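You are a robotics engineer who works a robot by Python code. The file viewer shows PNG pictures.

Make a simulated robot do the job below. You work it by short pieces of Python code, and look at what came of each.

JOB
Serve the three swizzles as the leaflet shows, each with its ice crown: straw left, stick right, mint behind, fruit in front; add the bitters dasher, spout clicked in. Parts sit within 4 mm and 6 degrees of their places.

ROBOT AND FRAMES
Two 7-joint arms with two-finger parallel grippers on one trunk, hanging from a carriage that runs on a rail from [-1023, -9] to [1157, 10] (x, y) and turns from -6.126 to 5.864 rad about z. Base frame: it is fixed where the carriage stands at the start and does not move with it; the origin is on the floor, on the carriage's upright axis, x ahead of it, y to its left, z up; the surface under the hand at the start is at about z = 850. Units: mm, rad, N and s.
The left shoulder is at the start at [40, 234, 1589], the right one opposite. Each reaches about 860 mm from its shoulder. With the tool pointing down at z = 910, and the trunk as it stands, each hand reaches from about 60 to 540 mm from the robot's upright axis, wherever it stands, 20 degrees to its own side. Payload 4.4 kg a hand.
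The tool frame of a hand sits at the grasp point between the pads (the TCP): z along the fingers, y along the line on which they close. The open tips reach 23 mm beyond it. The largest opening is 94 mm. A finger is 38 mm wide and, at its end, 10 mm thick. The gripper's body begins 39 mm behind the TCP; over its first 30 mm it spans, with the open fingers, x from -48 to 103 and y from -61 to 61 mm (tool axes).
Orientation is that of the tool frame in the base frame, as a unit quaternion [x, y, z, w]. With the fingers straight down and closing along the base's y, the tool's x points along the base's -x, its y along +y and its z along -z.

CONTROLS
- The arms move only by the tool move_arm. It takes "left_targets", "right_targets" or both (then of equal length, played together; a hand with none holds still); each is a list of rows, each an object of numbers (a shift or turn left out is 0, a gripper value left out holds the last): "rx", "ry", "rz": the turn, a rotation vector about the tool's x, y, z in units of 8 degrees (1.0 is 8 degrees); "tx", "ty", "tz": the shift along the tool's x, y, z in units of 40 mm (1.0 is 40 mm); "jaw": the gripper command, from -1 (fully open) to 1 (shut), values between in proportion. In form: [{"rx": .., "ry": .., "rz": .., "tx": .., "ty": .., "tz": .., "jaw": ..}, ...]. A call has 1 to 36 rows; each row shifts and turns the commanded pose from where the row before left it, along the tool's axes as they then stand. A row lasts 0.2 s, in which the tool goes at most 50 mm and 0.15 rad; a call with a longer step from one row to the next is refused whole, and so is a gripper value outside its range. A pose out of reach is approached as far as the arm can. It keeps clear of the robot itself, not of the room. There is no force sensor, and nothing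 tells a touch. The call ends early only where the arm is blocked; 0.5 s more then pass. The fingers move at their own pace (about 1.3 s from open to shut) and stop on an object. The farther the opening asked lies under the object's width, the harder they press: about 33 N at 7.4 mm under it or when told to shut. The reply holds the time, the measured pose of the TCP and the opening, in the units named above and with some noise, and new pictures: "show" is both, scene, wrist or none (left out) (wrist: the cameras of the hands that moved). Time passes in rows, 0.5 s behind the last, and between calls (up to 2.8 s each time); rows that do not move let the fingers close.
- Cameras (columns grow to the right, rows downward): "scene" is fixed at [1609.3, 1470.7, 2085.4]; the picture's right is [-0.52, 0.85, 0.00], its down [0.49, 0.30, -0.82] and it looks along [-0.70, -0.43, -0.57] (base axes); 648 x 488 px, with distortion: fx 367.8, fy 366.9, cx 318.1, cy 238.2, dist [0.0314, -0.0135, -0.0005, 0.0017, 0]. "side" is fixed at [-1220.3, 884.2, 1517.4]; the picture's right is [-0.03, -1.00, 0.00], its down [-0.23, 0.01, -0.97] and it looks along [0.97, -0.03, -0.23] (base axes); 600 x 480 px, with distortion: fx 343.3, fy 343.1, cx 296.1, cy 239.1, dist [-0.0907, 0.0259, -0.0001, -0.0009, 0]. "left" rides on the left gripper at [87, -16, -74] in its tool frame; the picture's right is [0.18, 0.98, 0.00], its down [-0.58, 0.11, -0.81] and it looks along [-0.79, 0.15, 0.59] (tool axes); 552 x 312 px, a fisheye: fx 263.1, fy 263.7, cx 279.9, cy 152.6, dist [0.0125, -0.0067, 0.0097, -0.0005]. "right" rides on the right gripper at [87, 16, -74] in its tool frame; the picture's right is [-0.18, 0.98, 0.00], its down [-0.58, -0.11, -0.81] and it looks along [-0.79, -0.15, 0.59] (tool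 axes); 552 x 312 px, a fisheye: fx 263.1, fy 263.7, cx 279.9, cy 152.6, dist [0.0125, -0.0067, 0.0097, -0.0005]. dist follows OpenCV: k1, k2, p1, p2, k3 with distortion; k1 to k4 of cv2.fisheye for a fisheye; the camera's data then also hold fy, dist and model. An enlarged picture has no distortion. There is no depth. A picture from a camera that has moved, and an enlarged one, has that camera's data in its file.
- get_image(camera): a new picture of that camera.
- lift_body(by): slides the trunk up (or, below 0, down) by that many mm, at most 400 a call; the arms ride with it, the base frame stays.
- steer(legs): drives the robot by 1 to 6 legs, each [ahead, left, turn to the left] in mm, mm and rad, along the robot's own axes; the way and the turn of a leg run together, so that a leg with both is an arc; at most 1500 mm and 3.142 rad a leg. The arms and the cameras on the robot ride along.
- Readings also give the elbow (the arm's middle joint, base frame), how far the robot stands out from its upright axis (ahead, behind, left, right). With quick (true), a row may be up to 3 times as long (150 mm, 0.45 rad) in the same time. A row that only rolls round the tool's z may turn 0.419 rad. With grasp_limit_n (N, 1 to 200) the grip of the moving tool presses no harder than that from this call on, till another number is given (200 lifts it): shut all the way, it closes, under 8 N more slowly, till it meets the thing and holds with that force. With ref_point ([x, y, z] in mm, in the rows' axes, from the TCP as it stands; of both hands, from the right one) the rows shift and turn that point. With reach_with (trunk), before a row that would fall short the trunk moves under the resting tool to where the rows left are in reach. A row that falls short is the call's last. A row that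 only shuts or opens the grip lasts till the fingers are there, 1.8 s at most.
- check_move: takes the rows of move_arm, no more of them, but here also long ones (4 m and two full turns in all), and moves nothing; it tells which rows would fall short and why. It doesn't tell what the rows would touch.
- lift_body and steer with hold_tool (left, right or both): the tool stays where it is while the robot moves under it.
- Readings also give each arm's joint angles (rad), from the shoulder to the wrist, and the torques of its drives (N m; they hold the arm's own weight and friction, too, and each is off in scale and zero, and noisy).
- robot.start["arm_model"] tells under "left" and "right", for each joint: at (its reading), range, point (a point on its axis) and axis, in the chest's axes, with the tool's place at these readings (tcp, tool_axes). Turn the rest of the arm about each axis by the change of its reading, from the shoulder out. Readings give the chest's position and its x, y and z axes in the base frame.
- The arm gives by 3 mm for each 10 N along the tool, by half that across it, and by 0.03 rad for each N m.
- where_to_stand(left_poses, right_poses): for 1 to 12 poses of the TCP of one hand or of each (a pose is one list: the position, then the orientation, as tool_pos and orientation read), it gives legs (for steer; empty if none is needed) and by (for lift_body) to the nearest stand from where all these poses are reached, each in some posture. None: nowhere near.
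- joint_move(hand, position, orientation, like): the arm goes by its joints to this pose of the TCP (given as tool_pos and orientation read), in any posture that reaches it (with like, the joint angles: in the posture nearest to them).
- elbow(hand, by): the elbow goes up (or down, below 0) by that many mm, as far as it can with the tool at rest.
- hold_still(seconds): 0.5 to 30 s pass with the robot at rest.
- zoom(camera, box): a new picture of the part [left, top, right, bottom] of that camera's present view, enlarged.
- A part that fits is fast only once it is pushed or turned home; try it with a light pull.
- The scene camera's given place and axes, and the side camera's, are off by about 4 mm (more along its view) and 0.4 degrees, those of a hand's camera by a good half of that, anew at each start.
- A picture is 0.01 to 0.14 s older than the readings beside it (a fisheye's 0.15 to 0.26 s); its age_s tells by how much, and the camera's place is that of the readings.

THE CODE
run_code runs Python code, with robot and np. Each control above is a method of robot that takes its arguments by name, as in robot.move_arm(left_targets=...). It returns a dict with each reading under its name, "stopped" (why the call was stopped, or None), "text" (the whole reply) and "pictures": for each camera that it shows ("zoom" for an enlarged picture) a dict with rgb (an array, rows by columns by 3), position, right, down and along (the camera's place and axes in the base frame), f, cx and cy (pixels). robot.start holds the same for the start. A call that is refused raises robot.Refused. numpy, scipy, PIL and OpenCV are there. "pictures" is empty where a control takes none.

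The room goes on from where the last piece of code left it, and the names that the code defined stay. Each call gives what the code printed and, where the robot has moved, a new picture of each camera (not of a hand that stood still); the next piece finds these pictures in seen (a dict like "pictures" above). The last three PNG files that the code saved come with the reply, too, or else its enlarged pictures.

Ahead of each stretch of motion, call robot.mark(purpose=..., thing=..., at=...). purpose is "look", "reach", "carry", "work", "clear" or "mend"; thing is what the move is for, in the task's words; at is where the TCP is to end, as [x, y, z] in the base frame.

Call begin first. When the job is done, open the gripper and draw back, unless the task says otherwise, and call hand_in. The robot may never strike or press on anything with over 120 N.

Request:
begin()

```text
The code runs in /workdir/runs/start0.
clock: 0.0
left_tool_pos: [607.0, 140.0, 1265.3]
left_orientation: [-0.001, 1.0, 0.0, 0.0]
left_opening: 93.9
left_joint angles: [0.965, 0.346, -0.972, 1.292, 0.922, -1.719, 0.724]
left_joint torques: [20.83, 0.56, 9.26, 4.67, -0.17, 0.07, 0.24]
left_elbow: [348.4, 337.9, 1398.0]
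right_tool_pos: [430.1, -287.2, 1185.2]
right_orientation: [0.0, 1.0, 0.0, 0.001]
right_opening: 93.9
right_joint angles: [0.152, 0.272, -0.084, 1.894, 0.311, -2.009, 0.178]
right_joint torques: [11.15, 4.4, 2.08, 6.89, 0.03, -0.05, 0.05]
right_elbow: [125.2, -335.4, 1236.6]
trunk travel left (down, up): [-726.0, 44.0]
robot x, y, heading: [2.4, 0.7, -0.002]
stands out: [662.0, 94.0, 421.0, 397.0]
chest position: [-0.7, -0.3, 1589.9]
chest axes: [[1.0, 0.0, 0.0], [0.0, 1.0, 0.0], [0.0, 0.0, 1.0]]
at 0 s; pictures: scene, right, left, side
```

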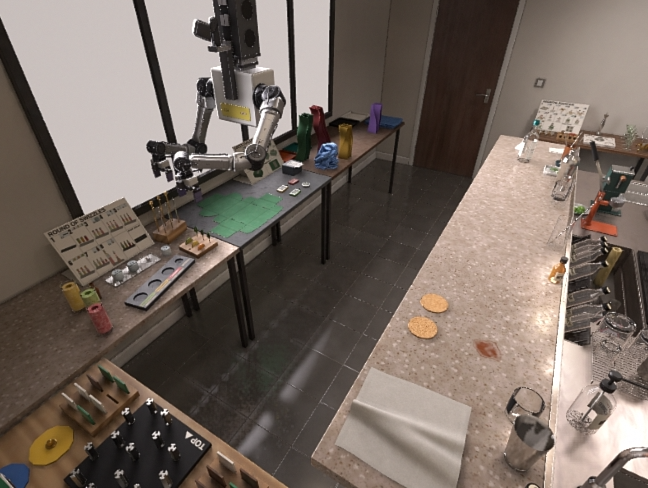

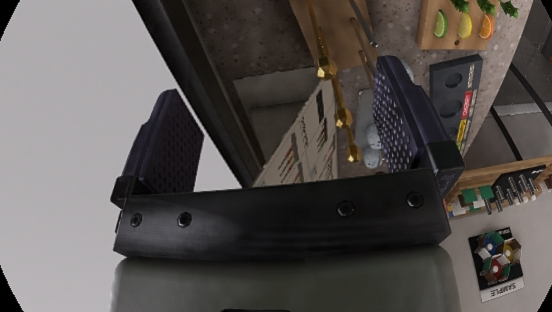

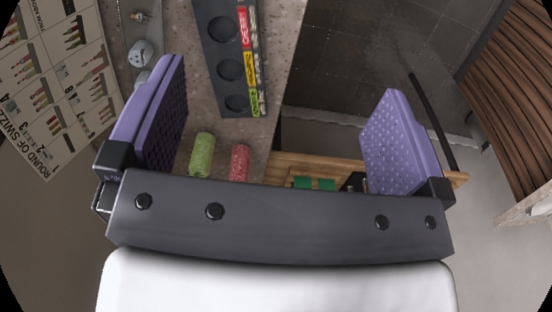

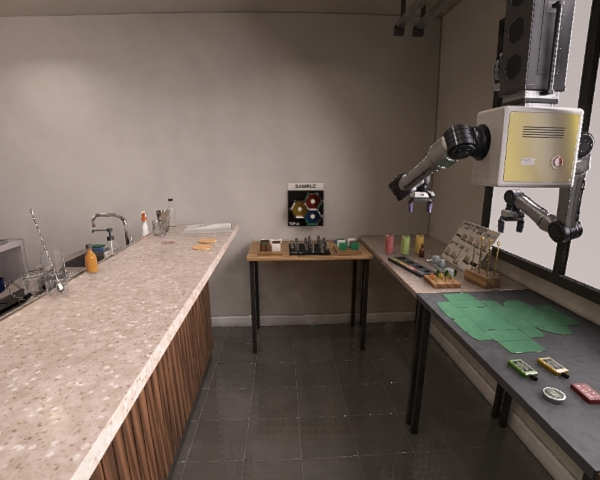

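```python
import cv2, json
from PIL import Image
print(robot.start.keys())
print(robot.start['arm_model'])
def save(im,name):
    Image.fromarray(im).save(name)
Z={}
def zm(cam,box,name):
    r=robot.zoom(camera=cam,box=box)
    p=r['pictures']['zoom']
    Z[name]=p
    save(p['rgb'],name+'.png')
    return p
p=zm('scene',[40,190,160,290],'z1'); print(p['rgb'].shape, {k:v for k,v in p.items() if k!='rgb'})
p=zm('scene',[50,240,200,345],'z2')
p=zm('scene',[130,180,230,280],'z3')
```

```text
dict_keys(['stopped', 'text', 'clock', 'left_tool_pos', 'left_orientation', 'left_opening', 'left_joint angles', 'left_joint torques', 'left_elbow', 'right_tool_pos', 'right_orientation', 'right_opening', 'right_joint angles', 'right_joint torques', 'right_elbow', 'trunk travel left (down, up)', 'robot x, y, heading', 'stands out', 'chest position', 'chest axes', 'pictures', 'arm_model'])
{'left': {'at': [0.96604, 0.34523, -0.97145, 1.29242, 0.92153, -1.71828, 0.72344], 'range': [[-1.15192, 2.96706], [-0.40143, 2.56563], [-2.56563, 2.56563], [0.03491, 2.51327], [-2.86234, 2.86234], [-2.00713, 2.00713], [-3.00197, 3.00197]], 'point': [[40.0, 161.4, 0.0], [40.0, 234.4, 0.0], [127.0, 272.4, -60.1], [347.1, 336.8, -190.8], [443.0, 285.5, -194.3], [607.2, 140.7, -161.9], [607.2, 140.7, -216.9]], 'axis': [[0.0, -1.0, 0.0], [0.5686, 0.0, 0.8226], [-0.7741, -0.3384, 0.535], [-0.3124, -0.5309, -0.7878], [-0.7422, 0.654, -0.1464], [-0.6612, -0.7502, 0.0003], [0.0006, -0.0001, 1.0]], 'slides': [False, False, False, False, False, False, False], 'tcp': [607.1, 140.8, -323.9], 'tool_axes': [[-1.0, -0.001, 0.0006], [-0.001, 1.0, 0.0001], [-0.0006, 0.0001, -1.0]]}, 'right': {'at': [0.15202, 0.27157, -0.08325, 1.89316, 0.31067, -2.00887, 0.17855], 'range': [[-1.15192, 2.96706], [-0.40143, 2.56563], [-2.56563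, 2.56563], [0.03491, 2.51327], [-2.86234, 2.86234], [-2.00713, 2.00713], [-3.00197, 3.00197]], 'point': [[40.0, -161.4, 0.0], [40.0, -234.3, 0.0], [56.4, -264.5, -107.0], [125.6, -332.3, -352.6], [232.5, -322.7, -335.4], [429.8, -287.1, -241.5], [429.8, -287.1, -296.5]], 'axis': [[0.0, -1.0, 0.0], [-0.9885, 0.0, -0.1515], [0.1459, -0.2683, -0.9522], [0.0416, -0.96, 0.2769], [0.8912, 0.1609, 0.424], [0.1777, -0.9841, 0.0], [-0.0001, 0.0, -1.0]], 'slides': [False, False, False, False, False, False, False], 'tcp': [429.8, -287.1, -403.5], 'tool_axes': [[-1.0, 0.0, 0.0001], [0.0, 1.0, 0.0], [-0.0001, 0.0, -1.0]]}}
(488, 648, 3) {'position': array([1609.3, 1470.7, 2085.4]), 'right': array([-0.5188,  0.8549,  0.    ]), 'down': array([ 0.488 ,  0.2961, -0.8211]), 'along': array([-0.7019, -0.426 , -0.5708]), 'f': 1795.5, 'cx': 1380.9, 'cy': 234.7, 'age_s': 0.109}
at 0 s; pictures: z1.png, z2.png, z3.png
```

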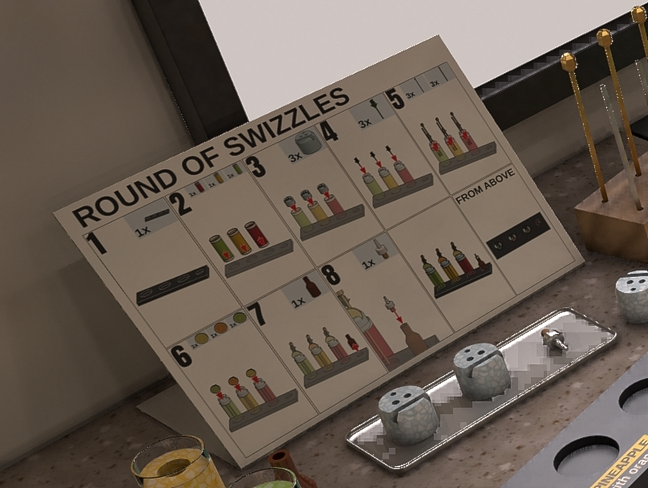

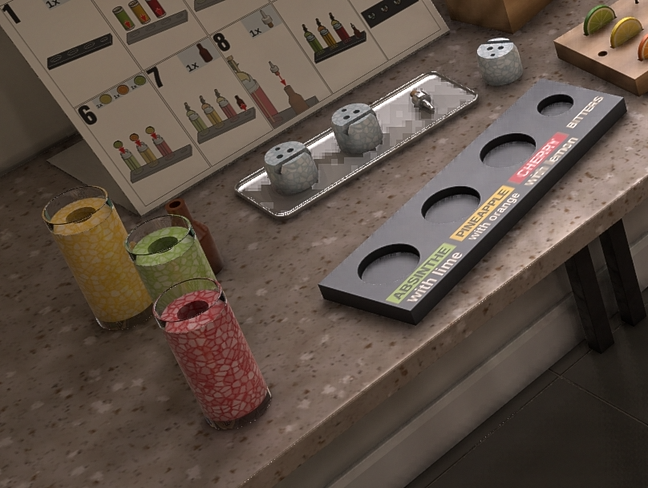

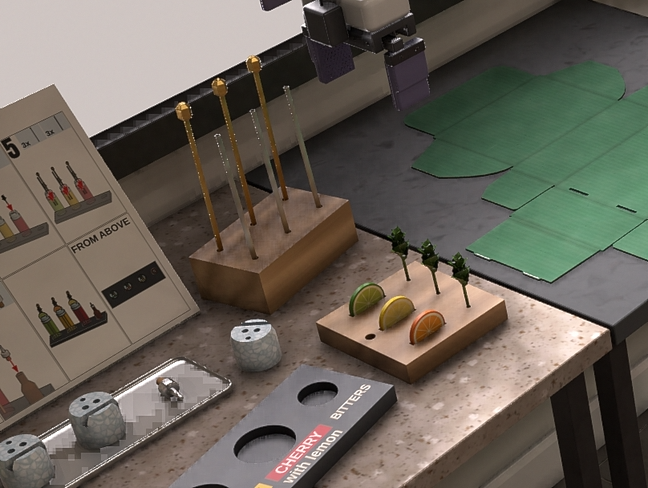

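```python
p=zm('scene',[45,195,153,276],'z1'); print(p['f'])
p=zm('left',[0,10,140,190],'z2'); print(p['rgb'].shape,p['f'])
p=zm('side',[375,205,510,305],'z3'); print(p['rgb'].shape,p['f'])
```

```text
2217.5
(552, 552, 3) 232.2
(479, 600, 3) 1440.3
at 0 s; pictures: z1.png, z2.png, z3.png
```

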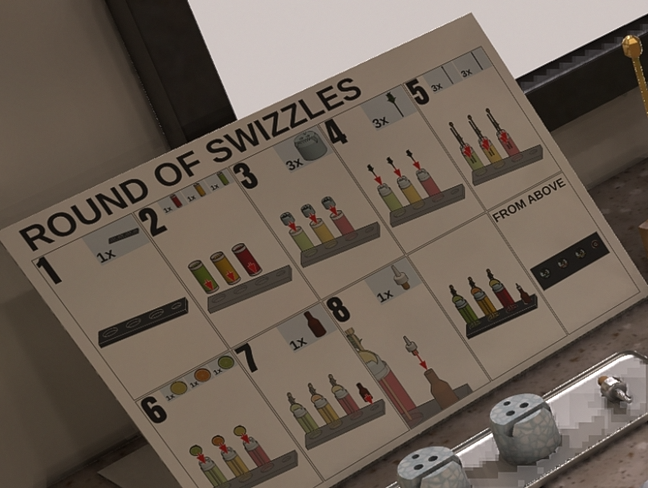

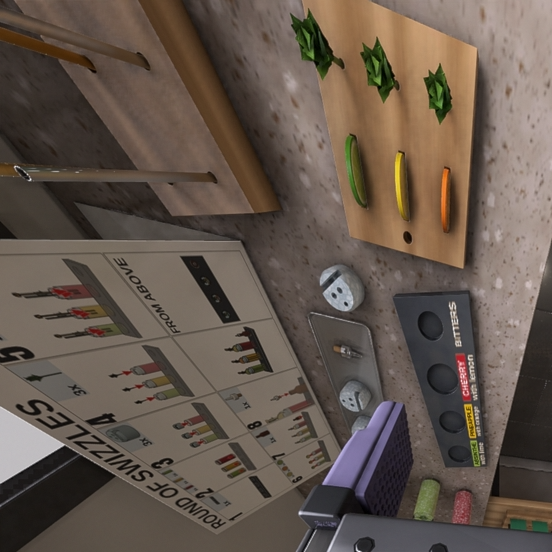

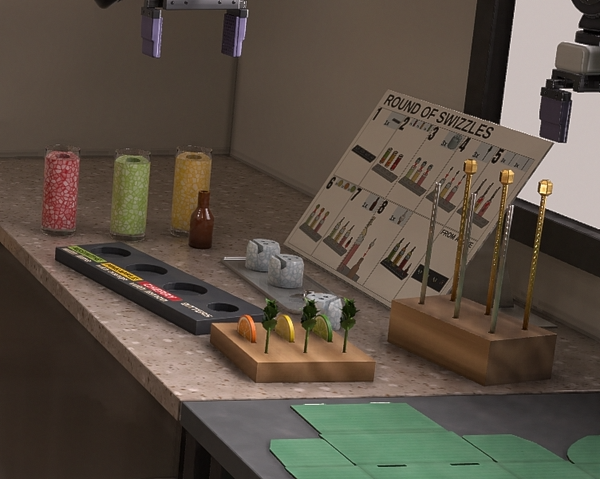

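```python
p=zm('left',[0,20,70,110],'z1'); print(p['f'],p['rgb'].shape)
p=zm('left',[50,40,130,130],'z2'); print(p['f'],p['rgb'].shape)
p=zm('left',[20,90,110,180],'z3'); print(p['f'],p['rgb'].shape)
```

```text
285.0 (552, 552, 3)
856.7 (552, 552, 3)
719.5 (552, 552, 3)
at 0 s; pictures: z1.png, z2.png, z3.png
```

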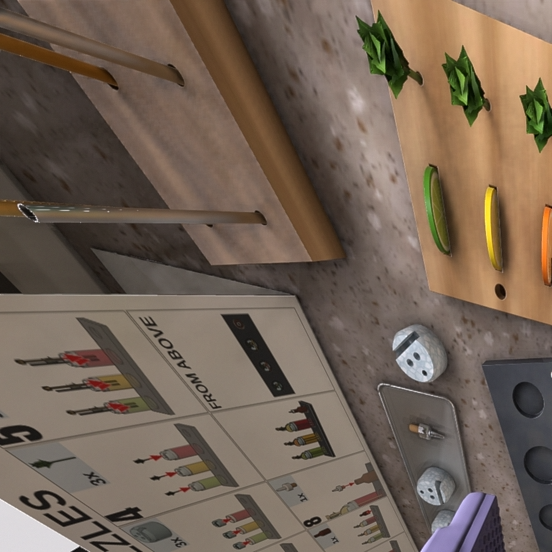

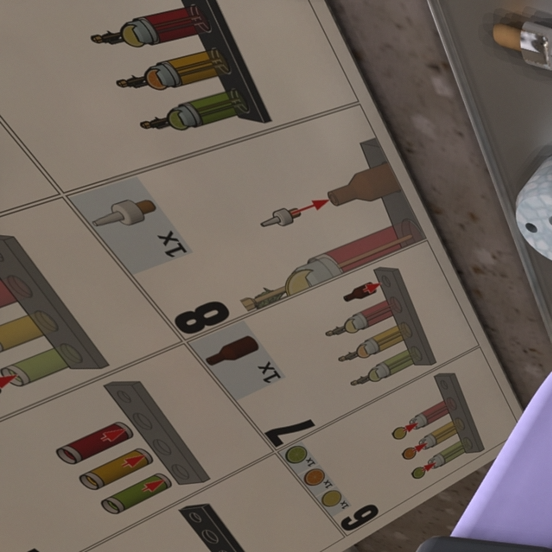

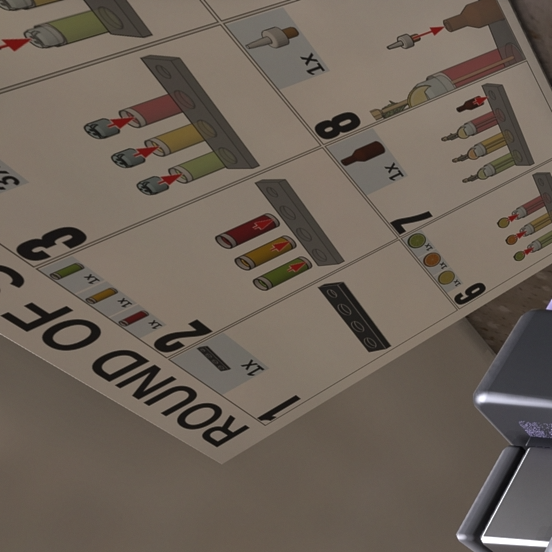

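```python
p=zm('left',[35,0,95,50],'z1'); print({k:v for k,v in p.items() if k!='rgb'},p['rgb'].shape)
p=zm('left',[0,45,50,110],'z2'); print(p['f'],p['rgb'].shape)
p=zm('left',[95,0,175,80],'z3'); print(p['f'],p['rgb'].shape)
print({k:v for k,v in robot.start['pictures']['left'].items() if k!='rgb'})
```

```text
{'position': array([ 520.2,  123.1, 1339.9]), 'right': array([-1.845e-01,  9.828e-01,  4.000e-04]), 'down': array([0.5814, 0.1088, 0.8062]), 'along': array([ 0.7924,  0.149 , -0.5915]), 'f': 818.3, 'cx': 1284.9, 'cy': 878.2, 'age_s': 0.221} (552, 552, 3)
775.2 (552, 552, 3)
1017.6 (552, 552, 3)
{'position': array([ 520.2,  123.1, 1339.9]), 'right': array([-1.845e-01,  9.828e-01,  4.000e-04]), 'down': array([0.5814, 0.1088, 0.8062]), 'along': array([ 0.7924,  0.149 , -0.5915]), 'f': 263.1, 'cx': 279.9, 'cy': 152.6, 'fy': 263.7, 'dist': array([ 0.0125, -0.0067,  0.0097, -0.0005]), 'model': 'fisheye', 'age_s': 0.221}
at 0 s; pictures: z1.png, z2.png, z3.png
```

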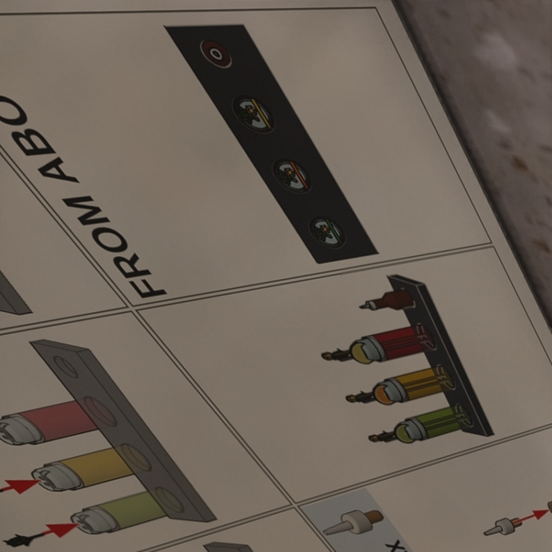

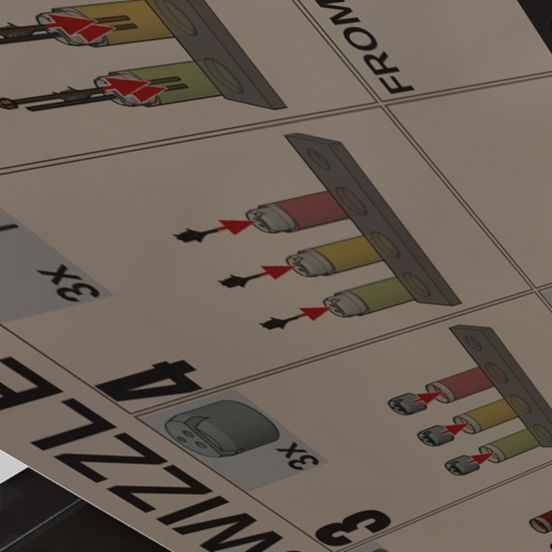

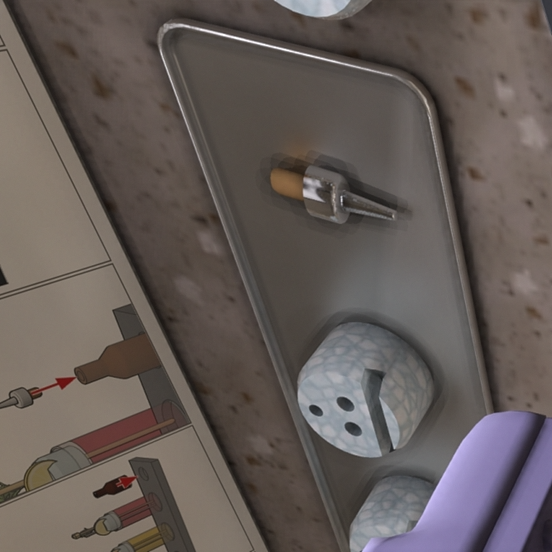

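```python
import time, os, pickle
from scipy.spatial.transform import Rotation as Rot
from scipy.optimize import least_squares
np.set_printoptions(precision=2,suppress=True,linewidth=160)
def camR(p):
    R=np.array([p['right'],p['down'],p['along']],float)
    U,S,Vt=np.linalg.svd(R); return U@Vt   # world->cam
def proj(p,X):
    X=np.atleast_2d(np.array(X,float))
    c=(X-p['position'])@camR(p).T
    fy=p.get('fy',p['f'])
    m=p.get('model',None)
    if m=='fisheye':
        r=np.hypot(c[:,0],c[:,1]); th=np.arctan2(r,c[:,2]); k=p['dist']
        td=th*(1+k[0]*th**2+k[1]*th**4+k[2]*th**6+k[3]*th**8)
        s=td/np.maximum(r,1e-9)
        x=c[:,0]*s;y=c[:,1]*s
    else:
        x=c[:,0]/c[:,2];y=c[:,1]/c[:,2]
        if 'dist' in p:
            k1,k2,p1,p2,k3=p['dist']; r2=x*x+y*y; d=1+k1*r2+k2*r2**2+k3*r2**3
            x,y=x*d+2*p1*x*y+p2*(r2+2*x*x), y*d+p1*(r2+2*y*y)+2*p2*x*y
    return np.stack([p['cx']+p['f']*x,p['cy']+fy*y],1)
def ray(p,uv):
    fy=p.get('fy',p['f'])
    x=(uv[0]-p['cx'])/p['f'];y=(uv[1]-p['cy'])/fy
    m=p.get('model',None)
    if m=='fisheye':
        td=np.hypot(x,y); th=td; k=p['dist']
        for i in range(30): th=td/(1+k[0]*th**2+k[1]*th**4+k[2]*th**6+k[3]*th**8)
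        d=np.array([x/max(td,1e-9)*np.sin(th),y/max(td,1e-9)*np.sin(th),np.cos(th)])
    elif 'dist' in p:
        q=cv2.undistortPoints(np.array([[[x,y]]]),np.eye(3),np.array(p['dist']))[0,0]
        d=np.array([q[0],q[1],1])
    else: d=np.array([x,y,1])
    d=camR(p).T@d
    return d/np.linalg.norm(d)
def onz(p,uv,z):
    d=ray(p,uv); o=p['position']; return o+d*(z-o[2])/d[2]
def tri(*obs):
    A=np.zeros((3,3));b=np.zeros(3)
    for p,uv in obs:
        d=ray(p,uv);M=np.eye(3)-np.outer(d,d);A+=M;b+=M@p['position']
    X=np.linalg.solve(A,b)
    res=[np.linalg.norm(np.cross(ray(p,uv),X-p['position'])) for p,uv in obs]
    return X,np.array(res)
def zm(cam,box,name,out=None):
    r=robot.zoom(camera=cam,box=[float(b) for b in box])
    p=r['pictures']['zoom']; p['cam']=cam
    Z[name]=p
    save(p['rgb'],(out or name)+'.png')
    return p
zm('scene',[55,260,163,341],'sA')
zm('scene',[125,215,233,296],'sB')
zm('side',[378,220,478,300],'dA')
```

```text
at 0 s; pictures: sA.png, sB.png, dA.png
```

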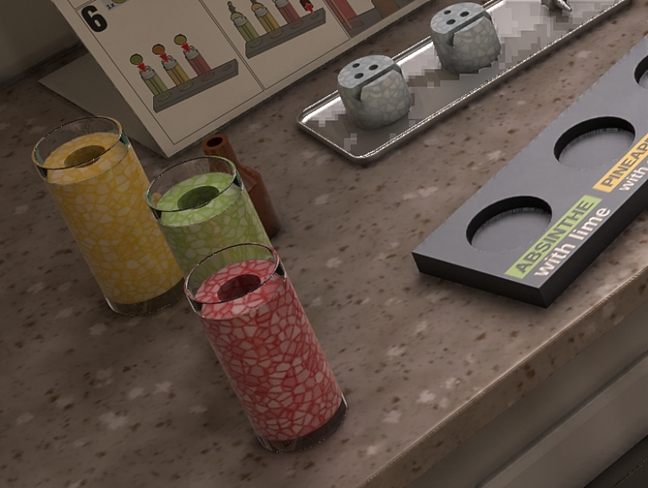

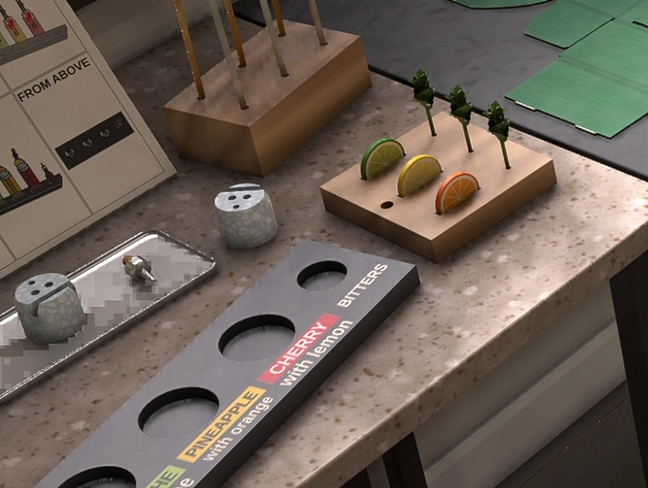

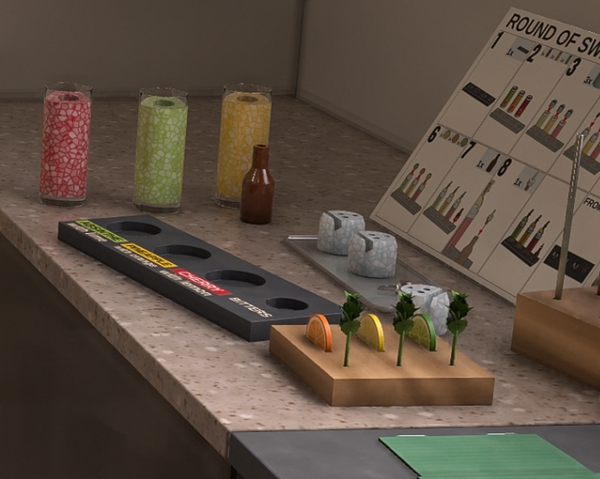

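```python
zm('side',[420,220,520,300],'dB')
S,SB,D=Z['sA'],Z['sB'],Z['dA']
for n,a,b in [('redtop',(S,(235,275)),(D,(67,87))),('greentop',(S,(194,184)),(D,(162,92))),('yeltop',(S,(79,144)),(D,(246,88))),('bottle',(S,(213,142)),(D,(260,147))),
 ('well1',(S,(508,223)),(D,(135,226))),('well2',(S,(595,142)),(D,(182,251))),('well3',(SB,(257,337)),(D,(235,277))),('well4',(SB,(322,274)),(D,(287,303))),
 ('trayFL',(S,(545,289)),(D,(58,222))),('trayFR',(SB,(417,264)),(D,(250,322))),('traybotFL',(S,(547,307)),(D,(58,239))),('boardFL',(SB,(434,236)),(D,(270,325))),('boardFR',(SB,(554,160)),(D,(333,379))),('boardFRb',(SB,(557,183)),(D,(333,406)))]:
    print(n,*tri(a,b))
zm('left',[170,0,290,125],'lA')
zm('right',[290,0,430,180],'rA')
```

```text
redtop [1158.72  132.14  996.56] [2.07 2.07]
greentop [1121.02   24.95  998.07] [2.49 2.49]
yeltop [1139.52  -87.16  998.21] [2.32 2.32]
bottle [1061.52  -79.22  942.88] [3.5 3.5]
well1 [962.26 104.36 871.43] [0.48 0.48]
well2 [864.14  83.96 870.89] [0.6 0.6]
well3 [766.52  61.86 871.21] [0.26 0.26]
well4 [678.06  41.85 871.45] [0.35 0.35]
trayFL [992.36 185.98 868.43] [0.65 0.65]
trayFR [623.54 101.79 870.45] [0.42 0.42]
traybotFL [993.98 183.3  847.86] [1.9 1.9]
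boardFL [593.32  93.92 878.23] [1.1 1.1]
boardFR [446.37  96.43 875.89] [0.98 0.98]
boardFRb [446.6   94.3  849.05] [1.65 1.65]
at 0 s; pictures: dB.png, lA.png, rA.png
```

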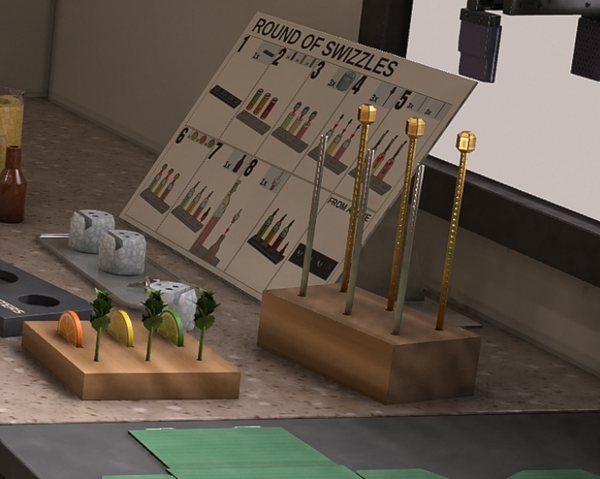

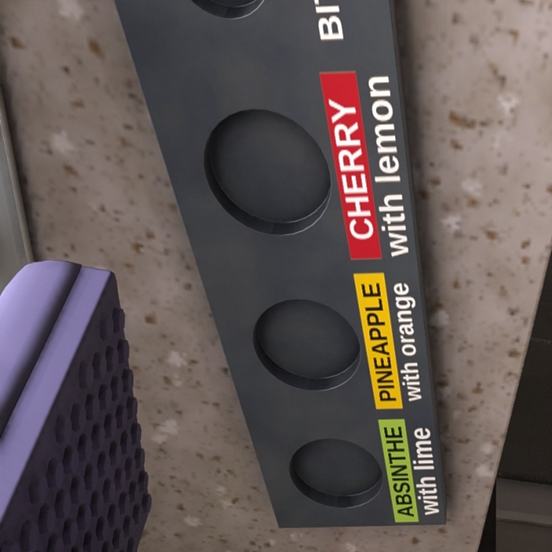

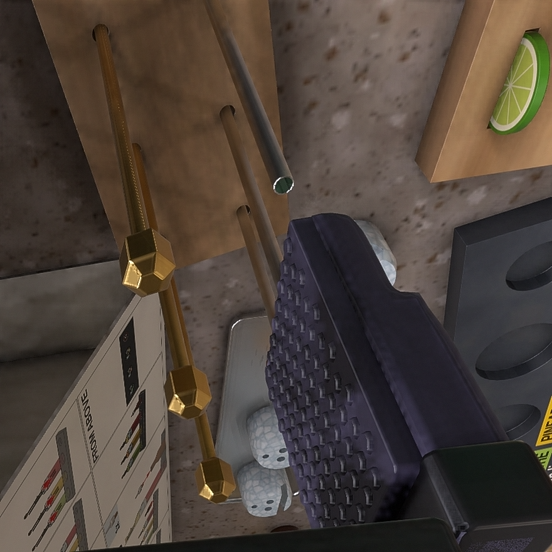

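```python
CAM={}
def refresh(cams=('scene','side','left','right')):
    for c in cams:
        p=robot.get_image(camera=c)['pictures'][c]; p['cam']=c; CAM[c]=p
refresh()
def virt(pos,X,size,N,up=(0,0,1)):
    a=np.array(X,float)-pos; d=np.linalg.norm(a); a/=d
    r=np.cross(a,up); r/=np.linalg.norm(r); dn=np.cross(a,r)
    return dict(position=np.array(pos,float),right=r,down=dn,along=a,f=N*d/size,cx=(N-1)/2,cy=(N-1)/2)
def warp(src,v,N):
    u,w=np.meshgrid(np.arange(N),np.arange(N))
    d=np.stack([(u-v['cx'])/v['f'],(w-v['cy'])/v['f'],np.ones_like(u)],-1).reshape(-1,3)@camR(v)
    uv=proj(src,src['position']+d*100).astype(np.float32)
    return cv2.remap(src['rgb'],uv[:,0].reshape(N,N),uv[:,1].reshape(N,N),cv2.INTER_CUBIC)
def zbox(cam,v,N):
    c=CAM[cam]; H,W=c['rgb'].shape[:2]
    t=np.linspace(0,N-1,5)
    pts=[(a,b) for a in t for b in t]
    uv=proj(c,[v['position']+ray(v,q)*100 for q in pts])
    l,tp=uv.min(0); r,b=uv.max(0)
    l=max(0,l);tp=max(0,tp);r=min(W,r);b=min(H,b)
    return [int(np.floor(l)),int(np.floor(tp)),int(np.ceil(r)),int(np.ceil(b))]
V={}
def look(cam,X,size,name=None,N=720,up=(0,0,1),gain=1.0,sv=True):
    c=CAM[cam]
    v=virt(c['position'],X,size,N,up)
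    box=zbox(cam,v,N)
    z=robot.zoom(camera=cam,box=box)['pictures']['zoom']
    # express in the pose of the stored picture (same camera, at rest)
    z2=dict(z); 
    for k in ('position','right','down','along'): z2[k]=c[k]
    v['rgb']=np.clip(warp(z2,v,N)*gain,0,255).astype(np.uint8); v['src']=z2; v['cam']=cam
    if name:
        V[name]=v
        if sv: save(v['rgb'],name+'.png')
    return v
v=look('left',[680,-70,870],90,'c3L'); print(v['src']['f'],v['f'])
v=look('left',[860,-110,870],90,'c2L'); print(v['src']['f'],v['f'])
v=look('left',[760,-115,860],90,'spL'); print(v['src']['f'],v['f'])
```

```text
1408.7 4260.551400933922
1716.0 4999.876222467912
1396.5 4695.527471967341
at 0 s; pictures: c3L.png, c2L.png, spL.png
```

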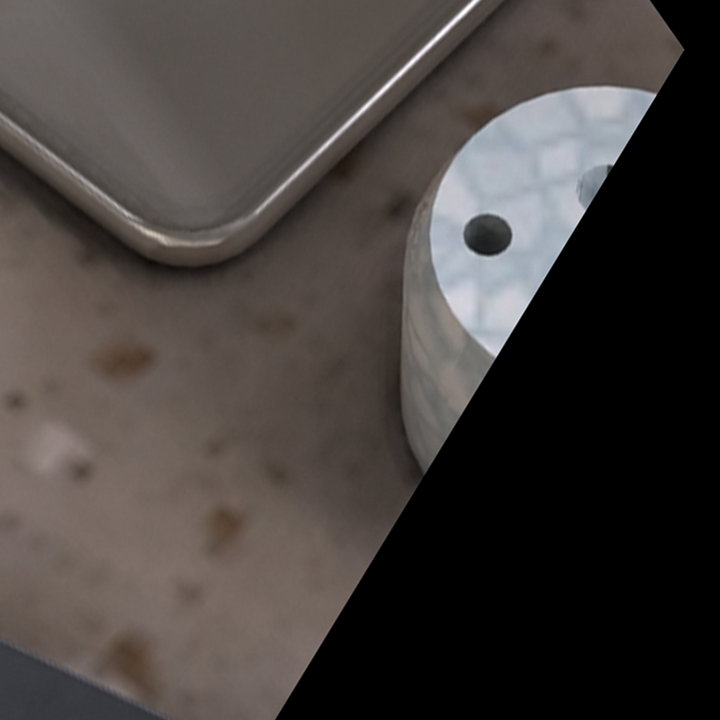

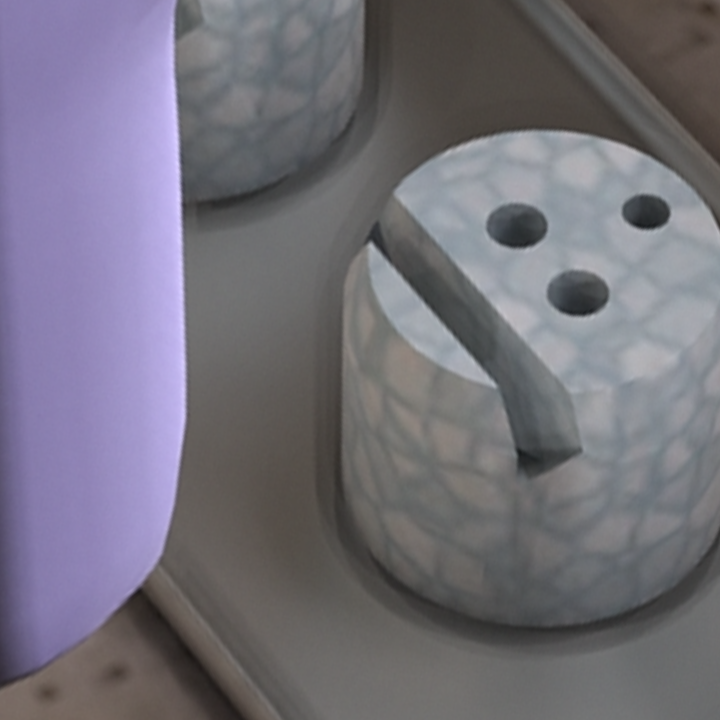

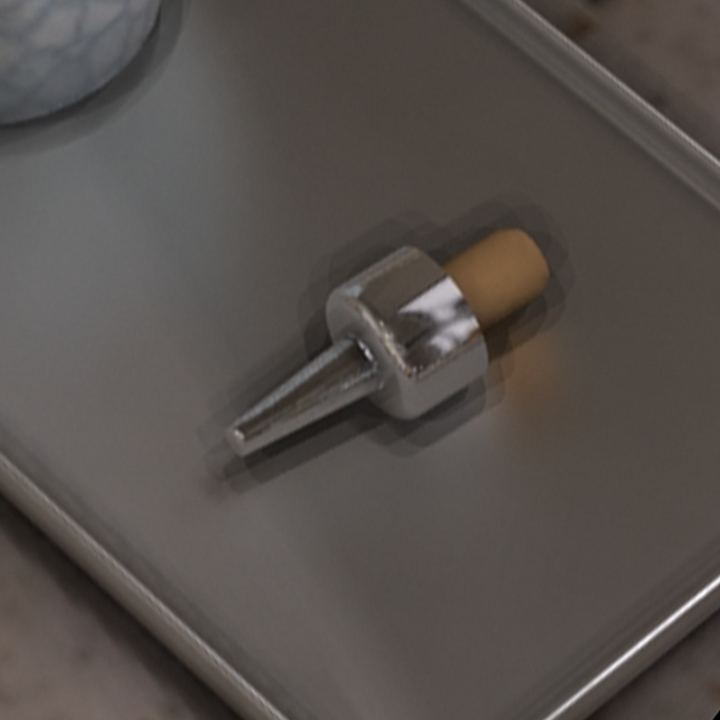

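```python
from PIL import ImageDraw
def grid(v,step=50):
    im=v['rgb'].copy(); N=im.shape[0]
    for t in range(0,N,step):
        cv2.line(im,(t,0),(t,6),(0,255,255),1); cv2.line(im,(0,t),(6,t),(0,255,255),1)
    return im
def overlay(v,curves=(),pts=(),col=(0,255,0),im=None):
    im=v['rgb'].copy() if im is None else im
    for c in curves:
        uv=proj(v,c); cv2.polylines(im,[np.round(uv*16).astype(np.int32)],False,col,1,cv2.LINE_AA,4)
    for P in pts:
        u=proj(v,P)[0]
        for d in ((1,0),(0,1),(-1,0),(0,-1)):
            d=np.array(d); cv2.line(im,tuple(np.round((u+3*d)*16).astype(int)),tuple(np.round((u+10*d)*16).astype(int)),(255,0,0),1,cv2.LINE_AA,4)
    return im
def mont(ims,name,cols=None):
    cols=cols or len(ims)
    while len(ims)%cols: ims=list(ims)+[np.zeros_like(ims[0])]
    save(np.vstack([np.hstack(ims[i:i+cols]) for i in range(0,len(ims),cols)]),name+'.png')
def circ(c,r,n=72,ax=(0,0,1)):
    ax=np.array(ax,float);ax/=np.linalg.norm(ax)
    e1=np.cross([0,1,0],ax) if abs(ax[1])<0.9 else np.cross(ax,[0,0,1]);e1/=np.linalg.norm(e1);e2=np.cross(ax,e1)
    t=np.linspace(0,2*np.pi,n+1)[:,None]
    return np.array(c,float)+r*(np.cos(t)*e1+np.sin(t)*e2)
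def topview(srcs,x0,x1,y0,y1,z,res):
    xs=np.arange(x1,x0,-res);ys=np.arange(y0,y1,res)   # viewer at +y: +x to the left, +y down
    Xg,Yg=np.meshgrid(xs,ys);P=np.stack([Xg,Yg,np.full_like(Xg,z)],-1).reshape(-1,3)
    uv=proj(srcs,P).astype(np.float32)
    return cv2.remap(srcs['rgb'],uv[:,0].reshape(Xg.shape),uv[:,1].reshape(Xg.shape),cv2.INTER_CUBIC)
zm('left',[0,10,140,190],'L0',out='tmp');zm('left',[0,0,70,110],'L1',out='tmp')
zm('right',[400,0,530,170],'R0',out='tmp')
zm('left',[170,110,270,200],'L2',out='tmp')
for n in ('L0','R0','L2'): save(cv2.resize(Z[n]['rgb'],None,fx=1.5,fy=1.5,interpolation=cv2.INTER_CUBIC),n+'.png')
```

```text
at 0 s; pictures: L0.png, R0.png, L2.png
```

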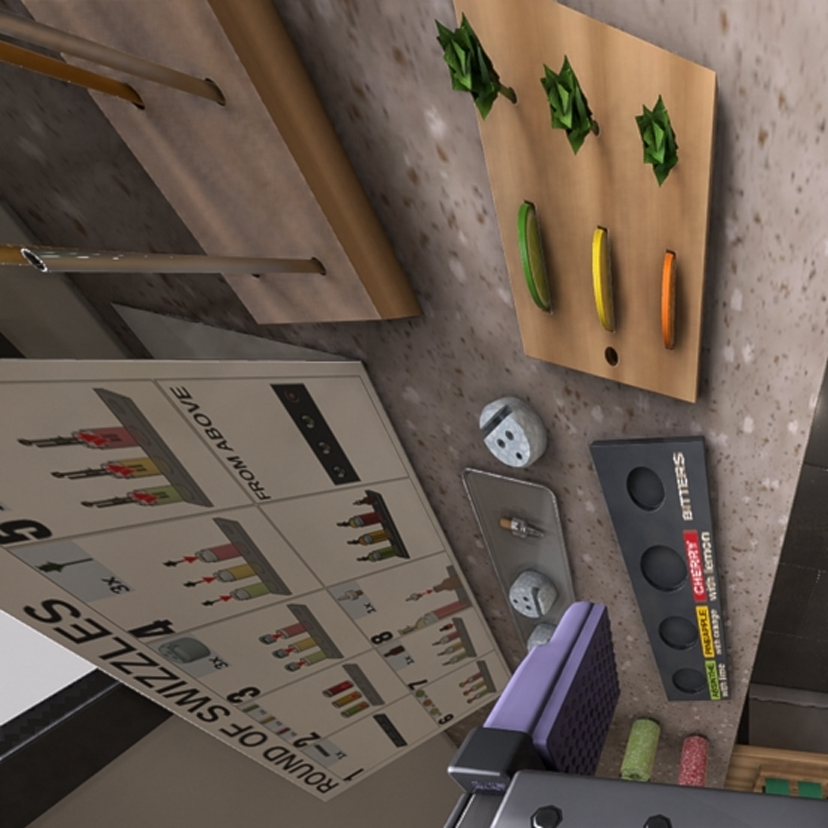

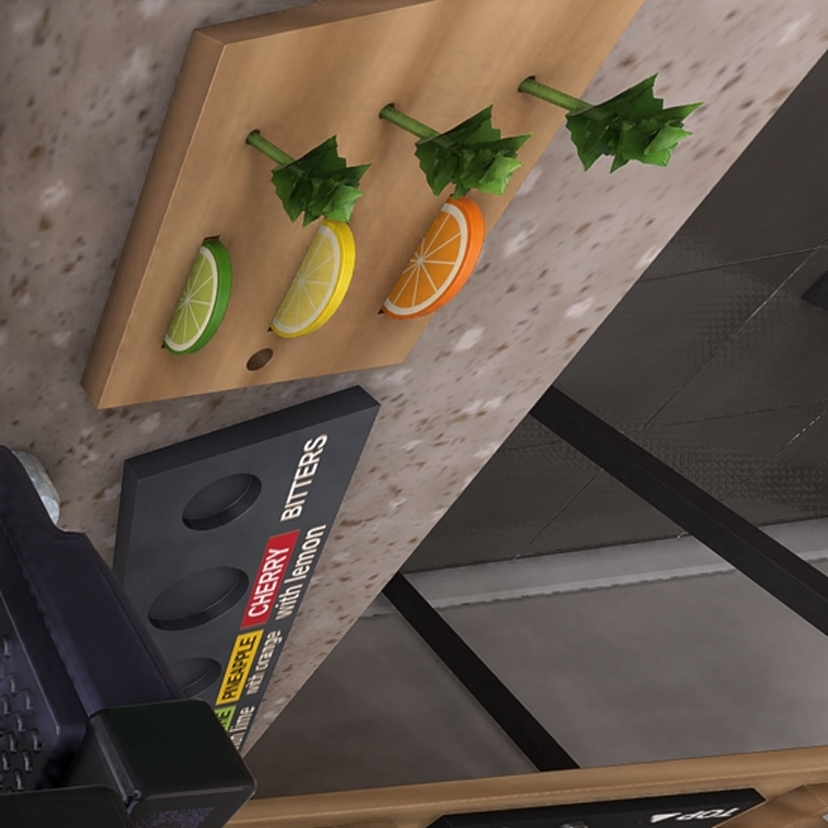

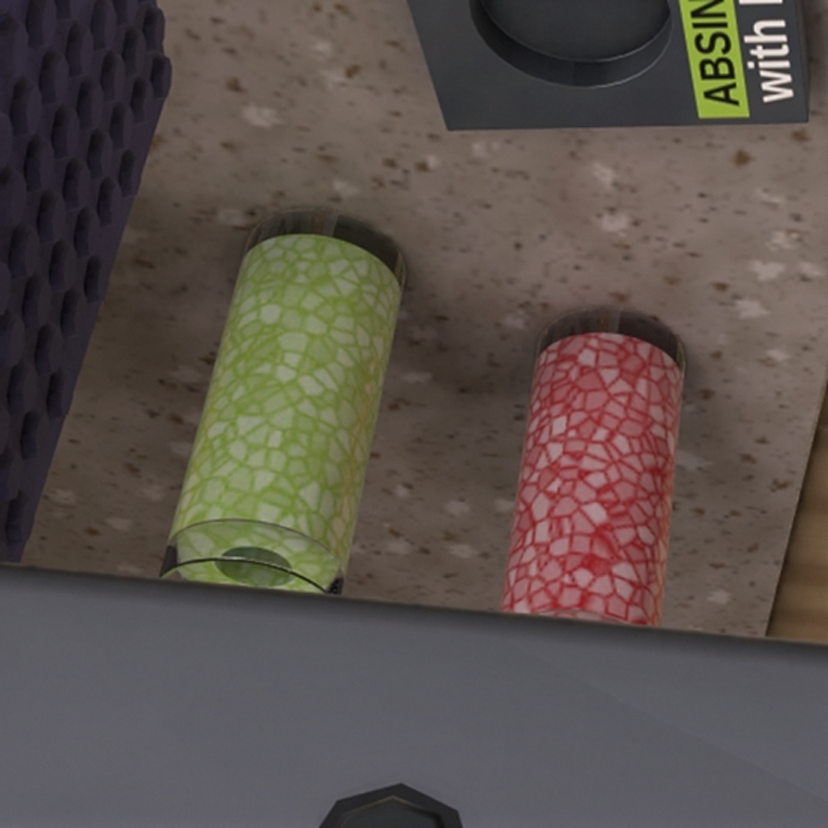

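```python
L0=Z['L0'];R0=Z['R0']
q=lambda u,v:((u+.5)/1.5-.5,(v+.5)/1.5-.5)
G={}
G['tFL']=onz(L0,q(722,700),870);G['tBL']=onz(L0,q(668,700),870);G['tFR']=onz(R0,q(380,403),870);G['tBR']=onz(R0,q(135,477),870)
G['bBL']=onz(R0,q(100,408),877);G['bBR']=onz(R0,q(222,42),877);G['bFL']=onz(L0,q(696,402),877);G['bFR']=onz(L0,q(714,72),877);G['bh']=onz(L0,q(611,355),877)
for k in G: print(k,G[k])
def bigzoom(cam,X):
    # a zoom that covers X even when it lies just outside the hand camera's frame
    c=CAM[cam];H,W=c['rgb'].shape[:2]
    u=proj(c,X)[0]
    return u
for k in G: print(k,[bigzoom(c,G[k]).round() for c in CAM])
```

```text
tFL [1008.22  166.    870.  ]
tBL [1027.37   63.75  870.  ]
tFR [627.09  93.35 870.  ]
tBR [652.65 -24.45 870.  ]
bBL [597.01 -63.02 877.  ]
bBR [447.39 -63.07 877.  ]
bFL [601.3   88.95 877.  ]
bFR [452.1   89.82 877.  ]
bh [585.08  12.83 877.  ]
tFL [array([140., 308.]), array([390., 257.]), array([261., 117.]), array([457., 161.])]
tBL [array([122., 303.]), array([404., 256.]), array([222., 118.]), array([427., 168.])]
tFR [array([193., 259.]), array([422., 274.]), array([250., -40.]), array([483.,  59.])]
tBR [array([174., 254.]), array([439., 273.]), array([182., -31.]), array([433.,  70.])]
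bBL [array([177., 246.]), array([450., 274.]), array([160., -60.]), array([421.,  49.])]
bBR [array([197., 233.]), array([463., 284.]), array([ 163., -148.]), array([432., -32.])]
bFL [array([196., 255.]), array([424., 275.]), array([249., -54.]), array([487.,  51.])]
bFR [array([216., 241.]), array([435., 284.]), array([ 266., -142.]), array([507., -20.])]
bh [array([188., 249.]), array([438., 275.]), array([204., -67.]), array([458.,  43.])]
at 0 s; pictures: none, as the robot has not moved
```

```python
def crop(p,uv,half,N=240):
    # enlarged crop, returns pinhole dict
    s=N/(2*half)
    v={k:p[k] for k in ('position','right','down','along')}
    v['f']=p['f']*s; v['cx']=(p['cx']-uv[0])*s+(N-1)/2; v['cy']=(p['cy']-uv[1])*s+(N-1)/2
    u,w=np.meshgrid(np.arange(N),np.arange(N))
    v['rgb']=cv2.remap(p['rgb'],((u-(N-1)/2)/s+uv[0]).astype(np.float32),((w-(N-1)/2)/s+uv[1]).astype(np.float32),cv2.INTER_CUBIC)
    return v
zm('scene',[110,190,218,271],'sC',out='tmp')
zm('left',[200,60,290,135],'L3',out='tmp')
obs0={ # name: list of (zoom name, uv)
'tFL':[('sA',(545,289)),('dA',(58,222)),('L2',q(808,122))],
'tBL':[('sA',(412,253)),('dA',(148,214)),('L2',q(448,129))],
'tFR':[('sB',(417,264)),('dA',(250,322)),('L0',q(704,437)),('R0',q(380,403))],
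'tBR':[('sB',(302,240)),('L0',q(592,441)),('R0',q(135,477))],
'bBL':[('sB',(321,186)),('L0',q(526,354)),('R0',q(100,408))],
'bBR':[('dA',(494,377)),('R0',q(222,42))],
'bFL':[('sB',(434,236)),('dA',(270,325)),('L0',q(696,402)),('R0',q(404,363))],
'bFR':[('sB',(554,160)),('dA',(333,379)),('L0',q(714,72))],
'bh':[('sB',(387,205)),('L0',q(611,355)),('R0',q(260,359))],
}
ims=[];keys=[]
for k,l in obs0.items():
    for zn,uv in l:
        v=crop(Z[zn],uv,10,160); im=np.clip(v['rgb']*1.5,0,255).astype(np.uint8)
        im[79:81,79:81]=(255,0,0)
        cv2.putText(im,k+' '+zn,(2,12),0,0.45,(0,255,255),1); ims.append(im); keys.append((k,zn))
mont(ims,'m',7)
```

```text
at 0 s; pictures: tmp.png, m.png
```

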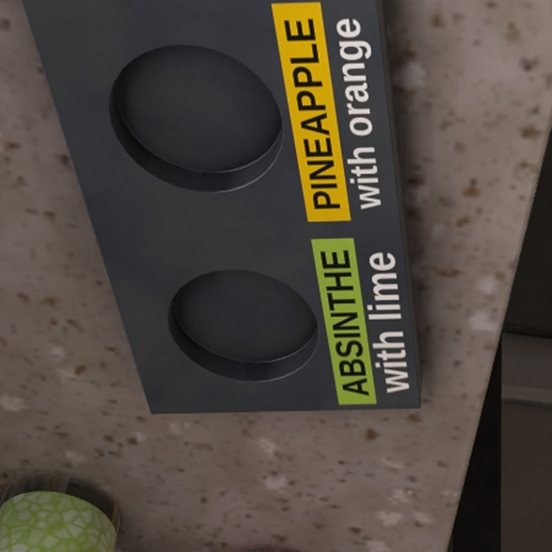

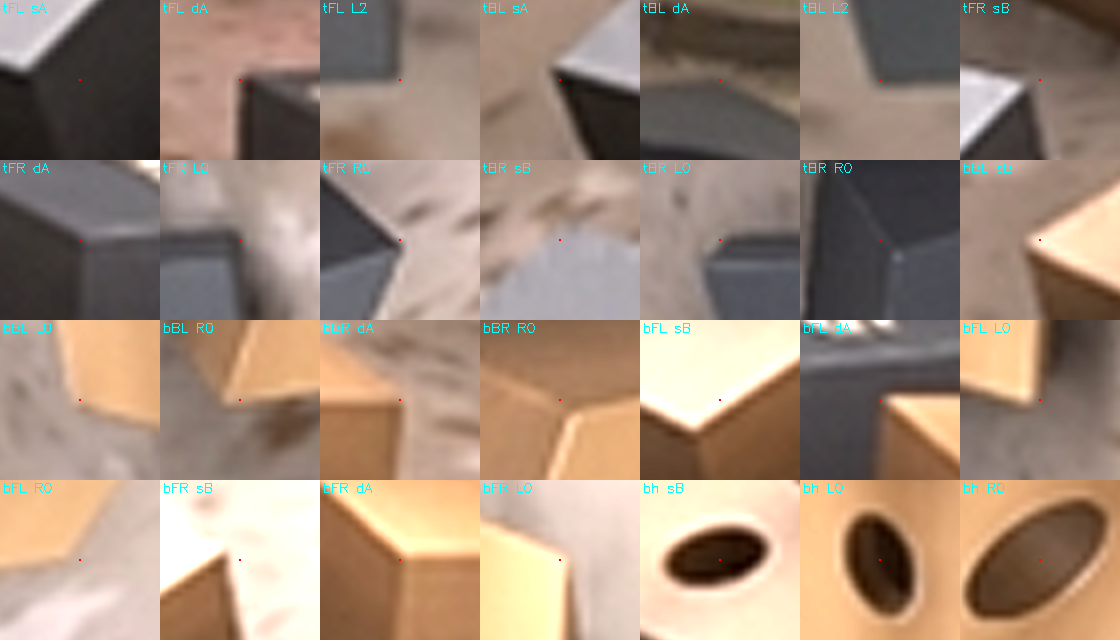

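```python
pk=[(30,72),(81,77),(78,79),(73,68),(82,80),(77,87),(67,87),(85,82),(78,96),(83,86),(92,70),(65,104),(93,92),(66,84),(76,88),(65,86),(83,82),(88,92),(57,112),(84,77),(75,86),(68,77),(68,72),(78,78),(90,81),(76,76),(80,84),(76,79)]
OBS=[]
i=0
for k,l in obs0.items():
    for zn,uv in l:
        u=np.array(uv)+(np.array(pk[i])-79.5)/8; i+=1
        OBS.append((k,Z[zn],u))
zm('scene',[125,180,233,261],'sD')
zm('scene',[40,190,148,271],'sE')
zm('right',[270,0,400,120],'R1')
```

```text
at 0 s; pictures: sD.png, sE.png, R1.png
```

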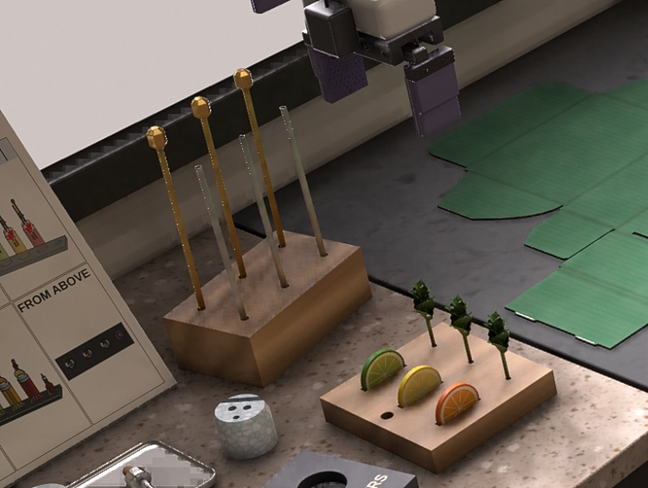

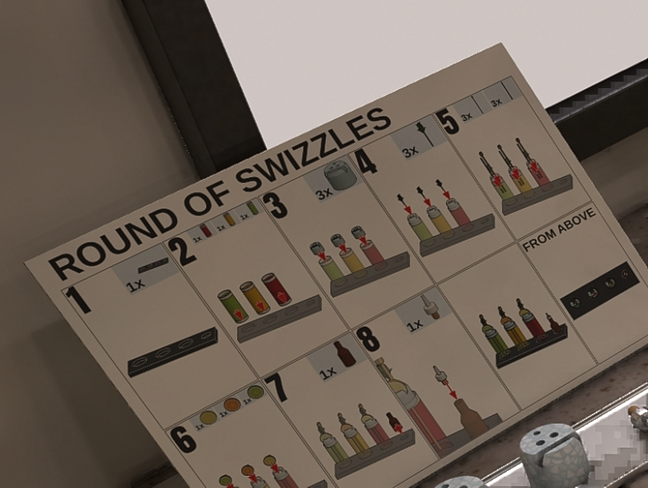

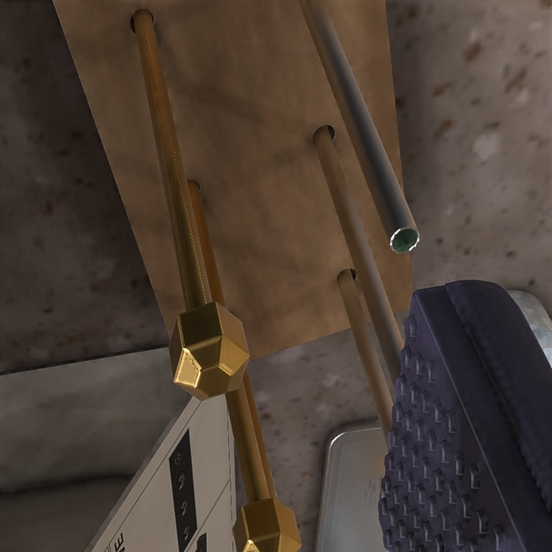

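```python
obs1={
'k3':[('sD',(242.5,79)),('dB',(466,142)),('rA',(147,262))],
'k2':[('sD',(201,108)),('dB',(415,127)),('rA',(186,392))],
'k1':[('sD',(156,138)),('dB',(367,114)),('rA',(215,479))],
's3':[('sD',(283,108)),('dB',(420,166)),('R1',(404,240))],
's1':[('sD',(198,167)),('dB',(324,136)),('L1',(30,212))],
'lfTL':[('sE',(24,262)),('dB',(258,12)),('L0',q(325,800))],
'lfTR':[('sE',(501,43)),('dB',(477,81))],
'lfBR':[('sD',(176,383)),('L1',(297,295))],
'lfBL':[('sA',(168,158)),('dB',(120,217))],
'kFL':[('sD',(247,339)),('dB',(260,290)),('L1',(306,261))],
'kFR':[('sD',(360,247)),('dB',(391,345))],
}
ims=[]
for k,l in obs1.items():
    for zn,uv in l:
        v=crop(Z[zn],uv,40 if (k[0]=='k' and zn=='rA') else 20 if k[0] in 'ks' and k[1] in '123' else 10,160); im=np.clip(v['rgb']*1.5,0,255).astype(np.uint8)
        im[79:81,79:81]=(255,0,0)
        cv2.putText(im,k+' '+zn,(2,12),0,0.45,(0,255,255),1); ims.append(im)
mont(ims,'m',6)
```

```text
at 0 s; pictures: m.png
```

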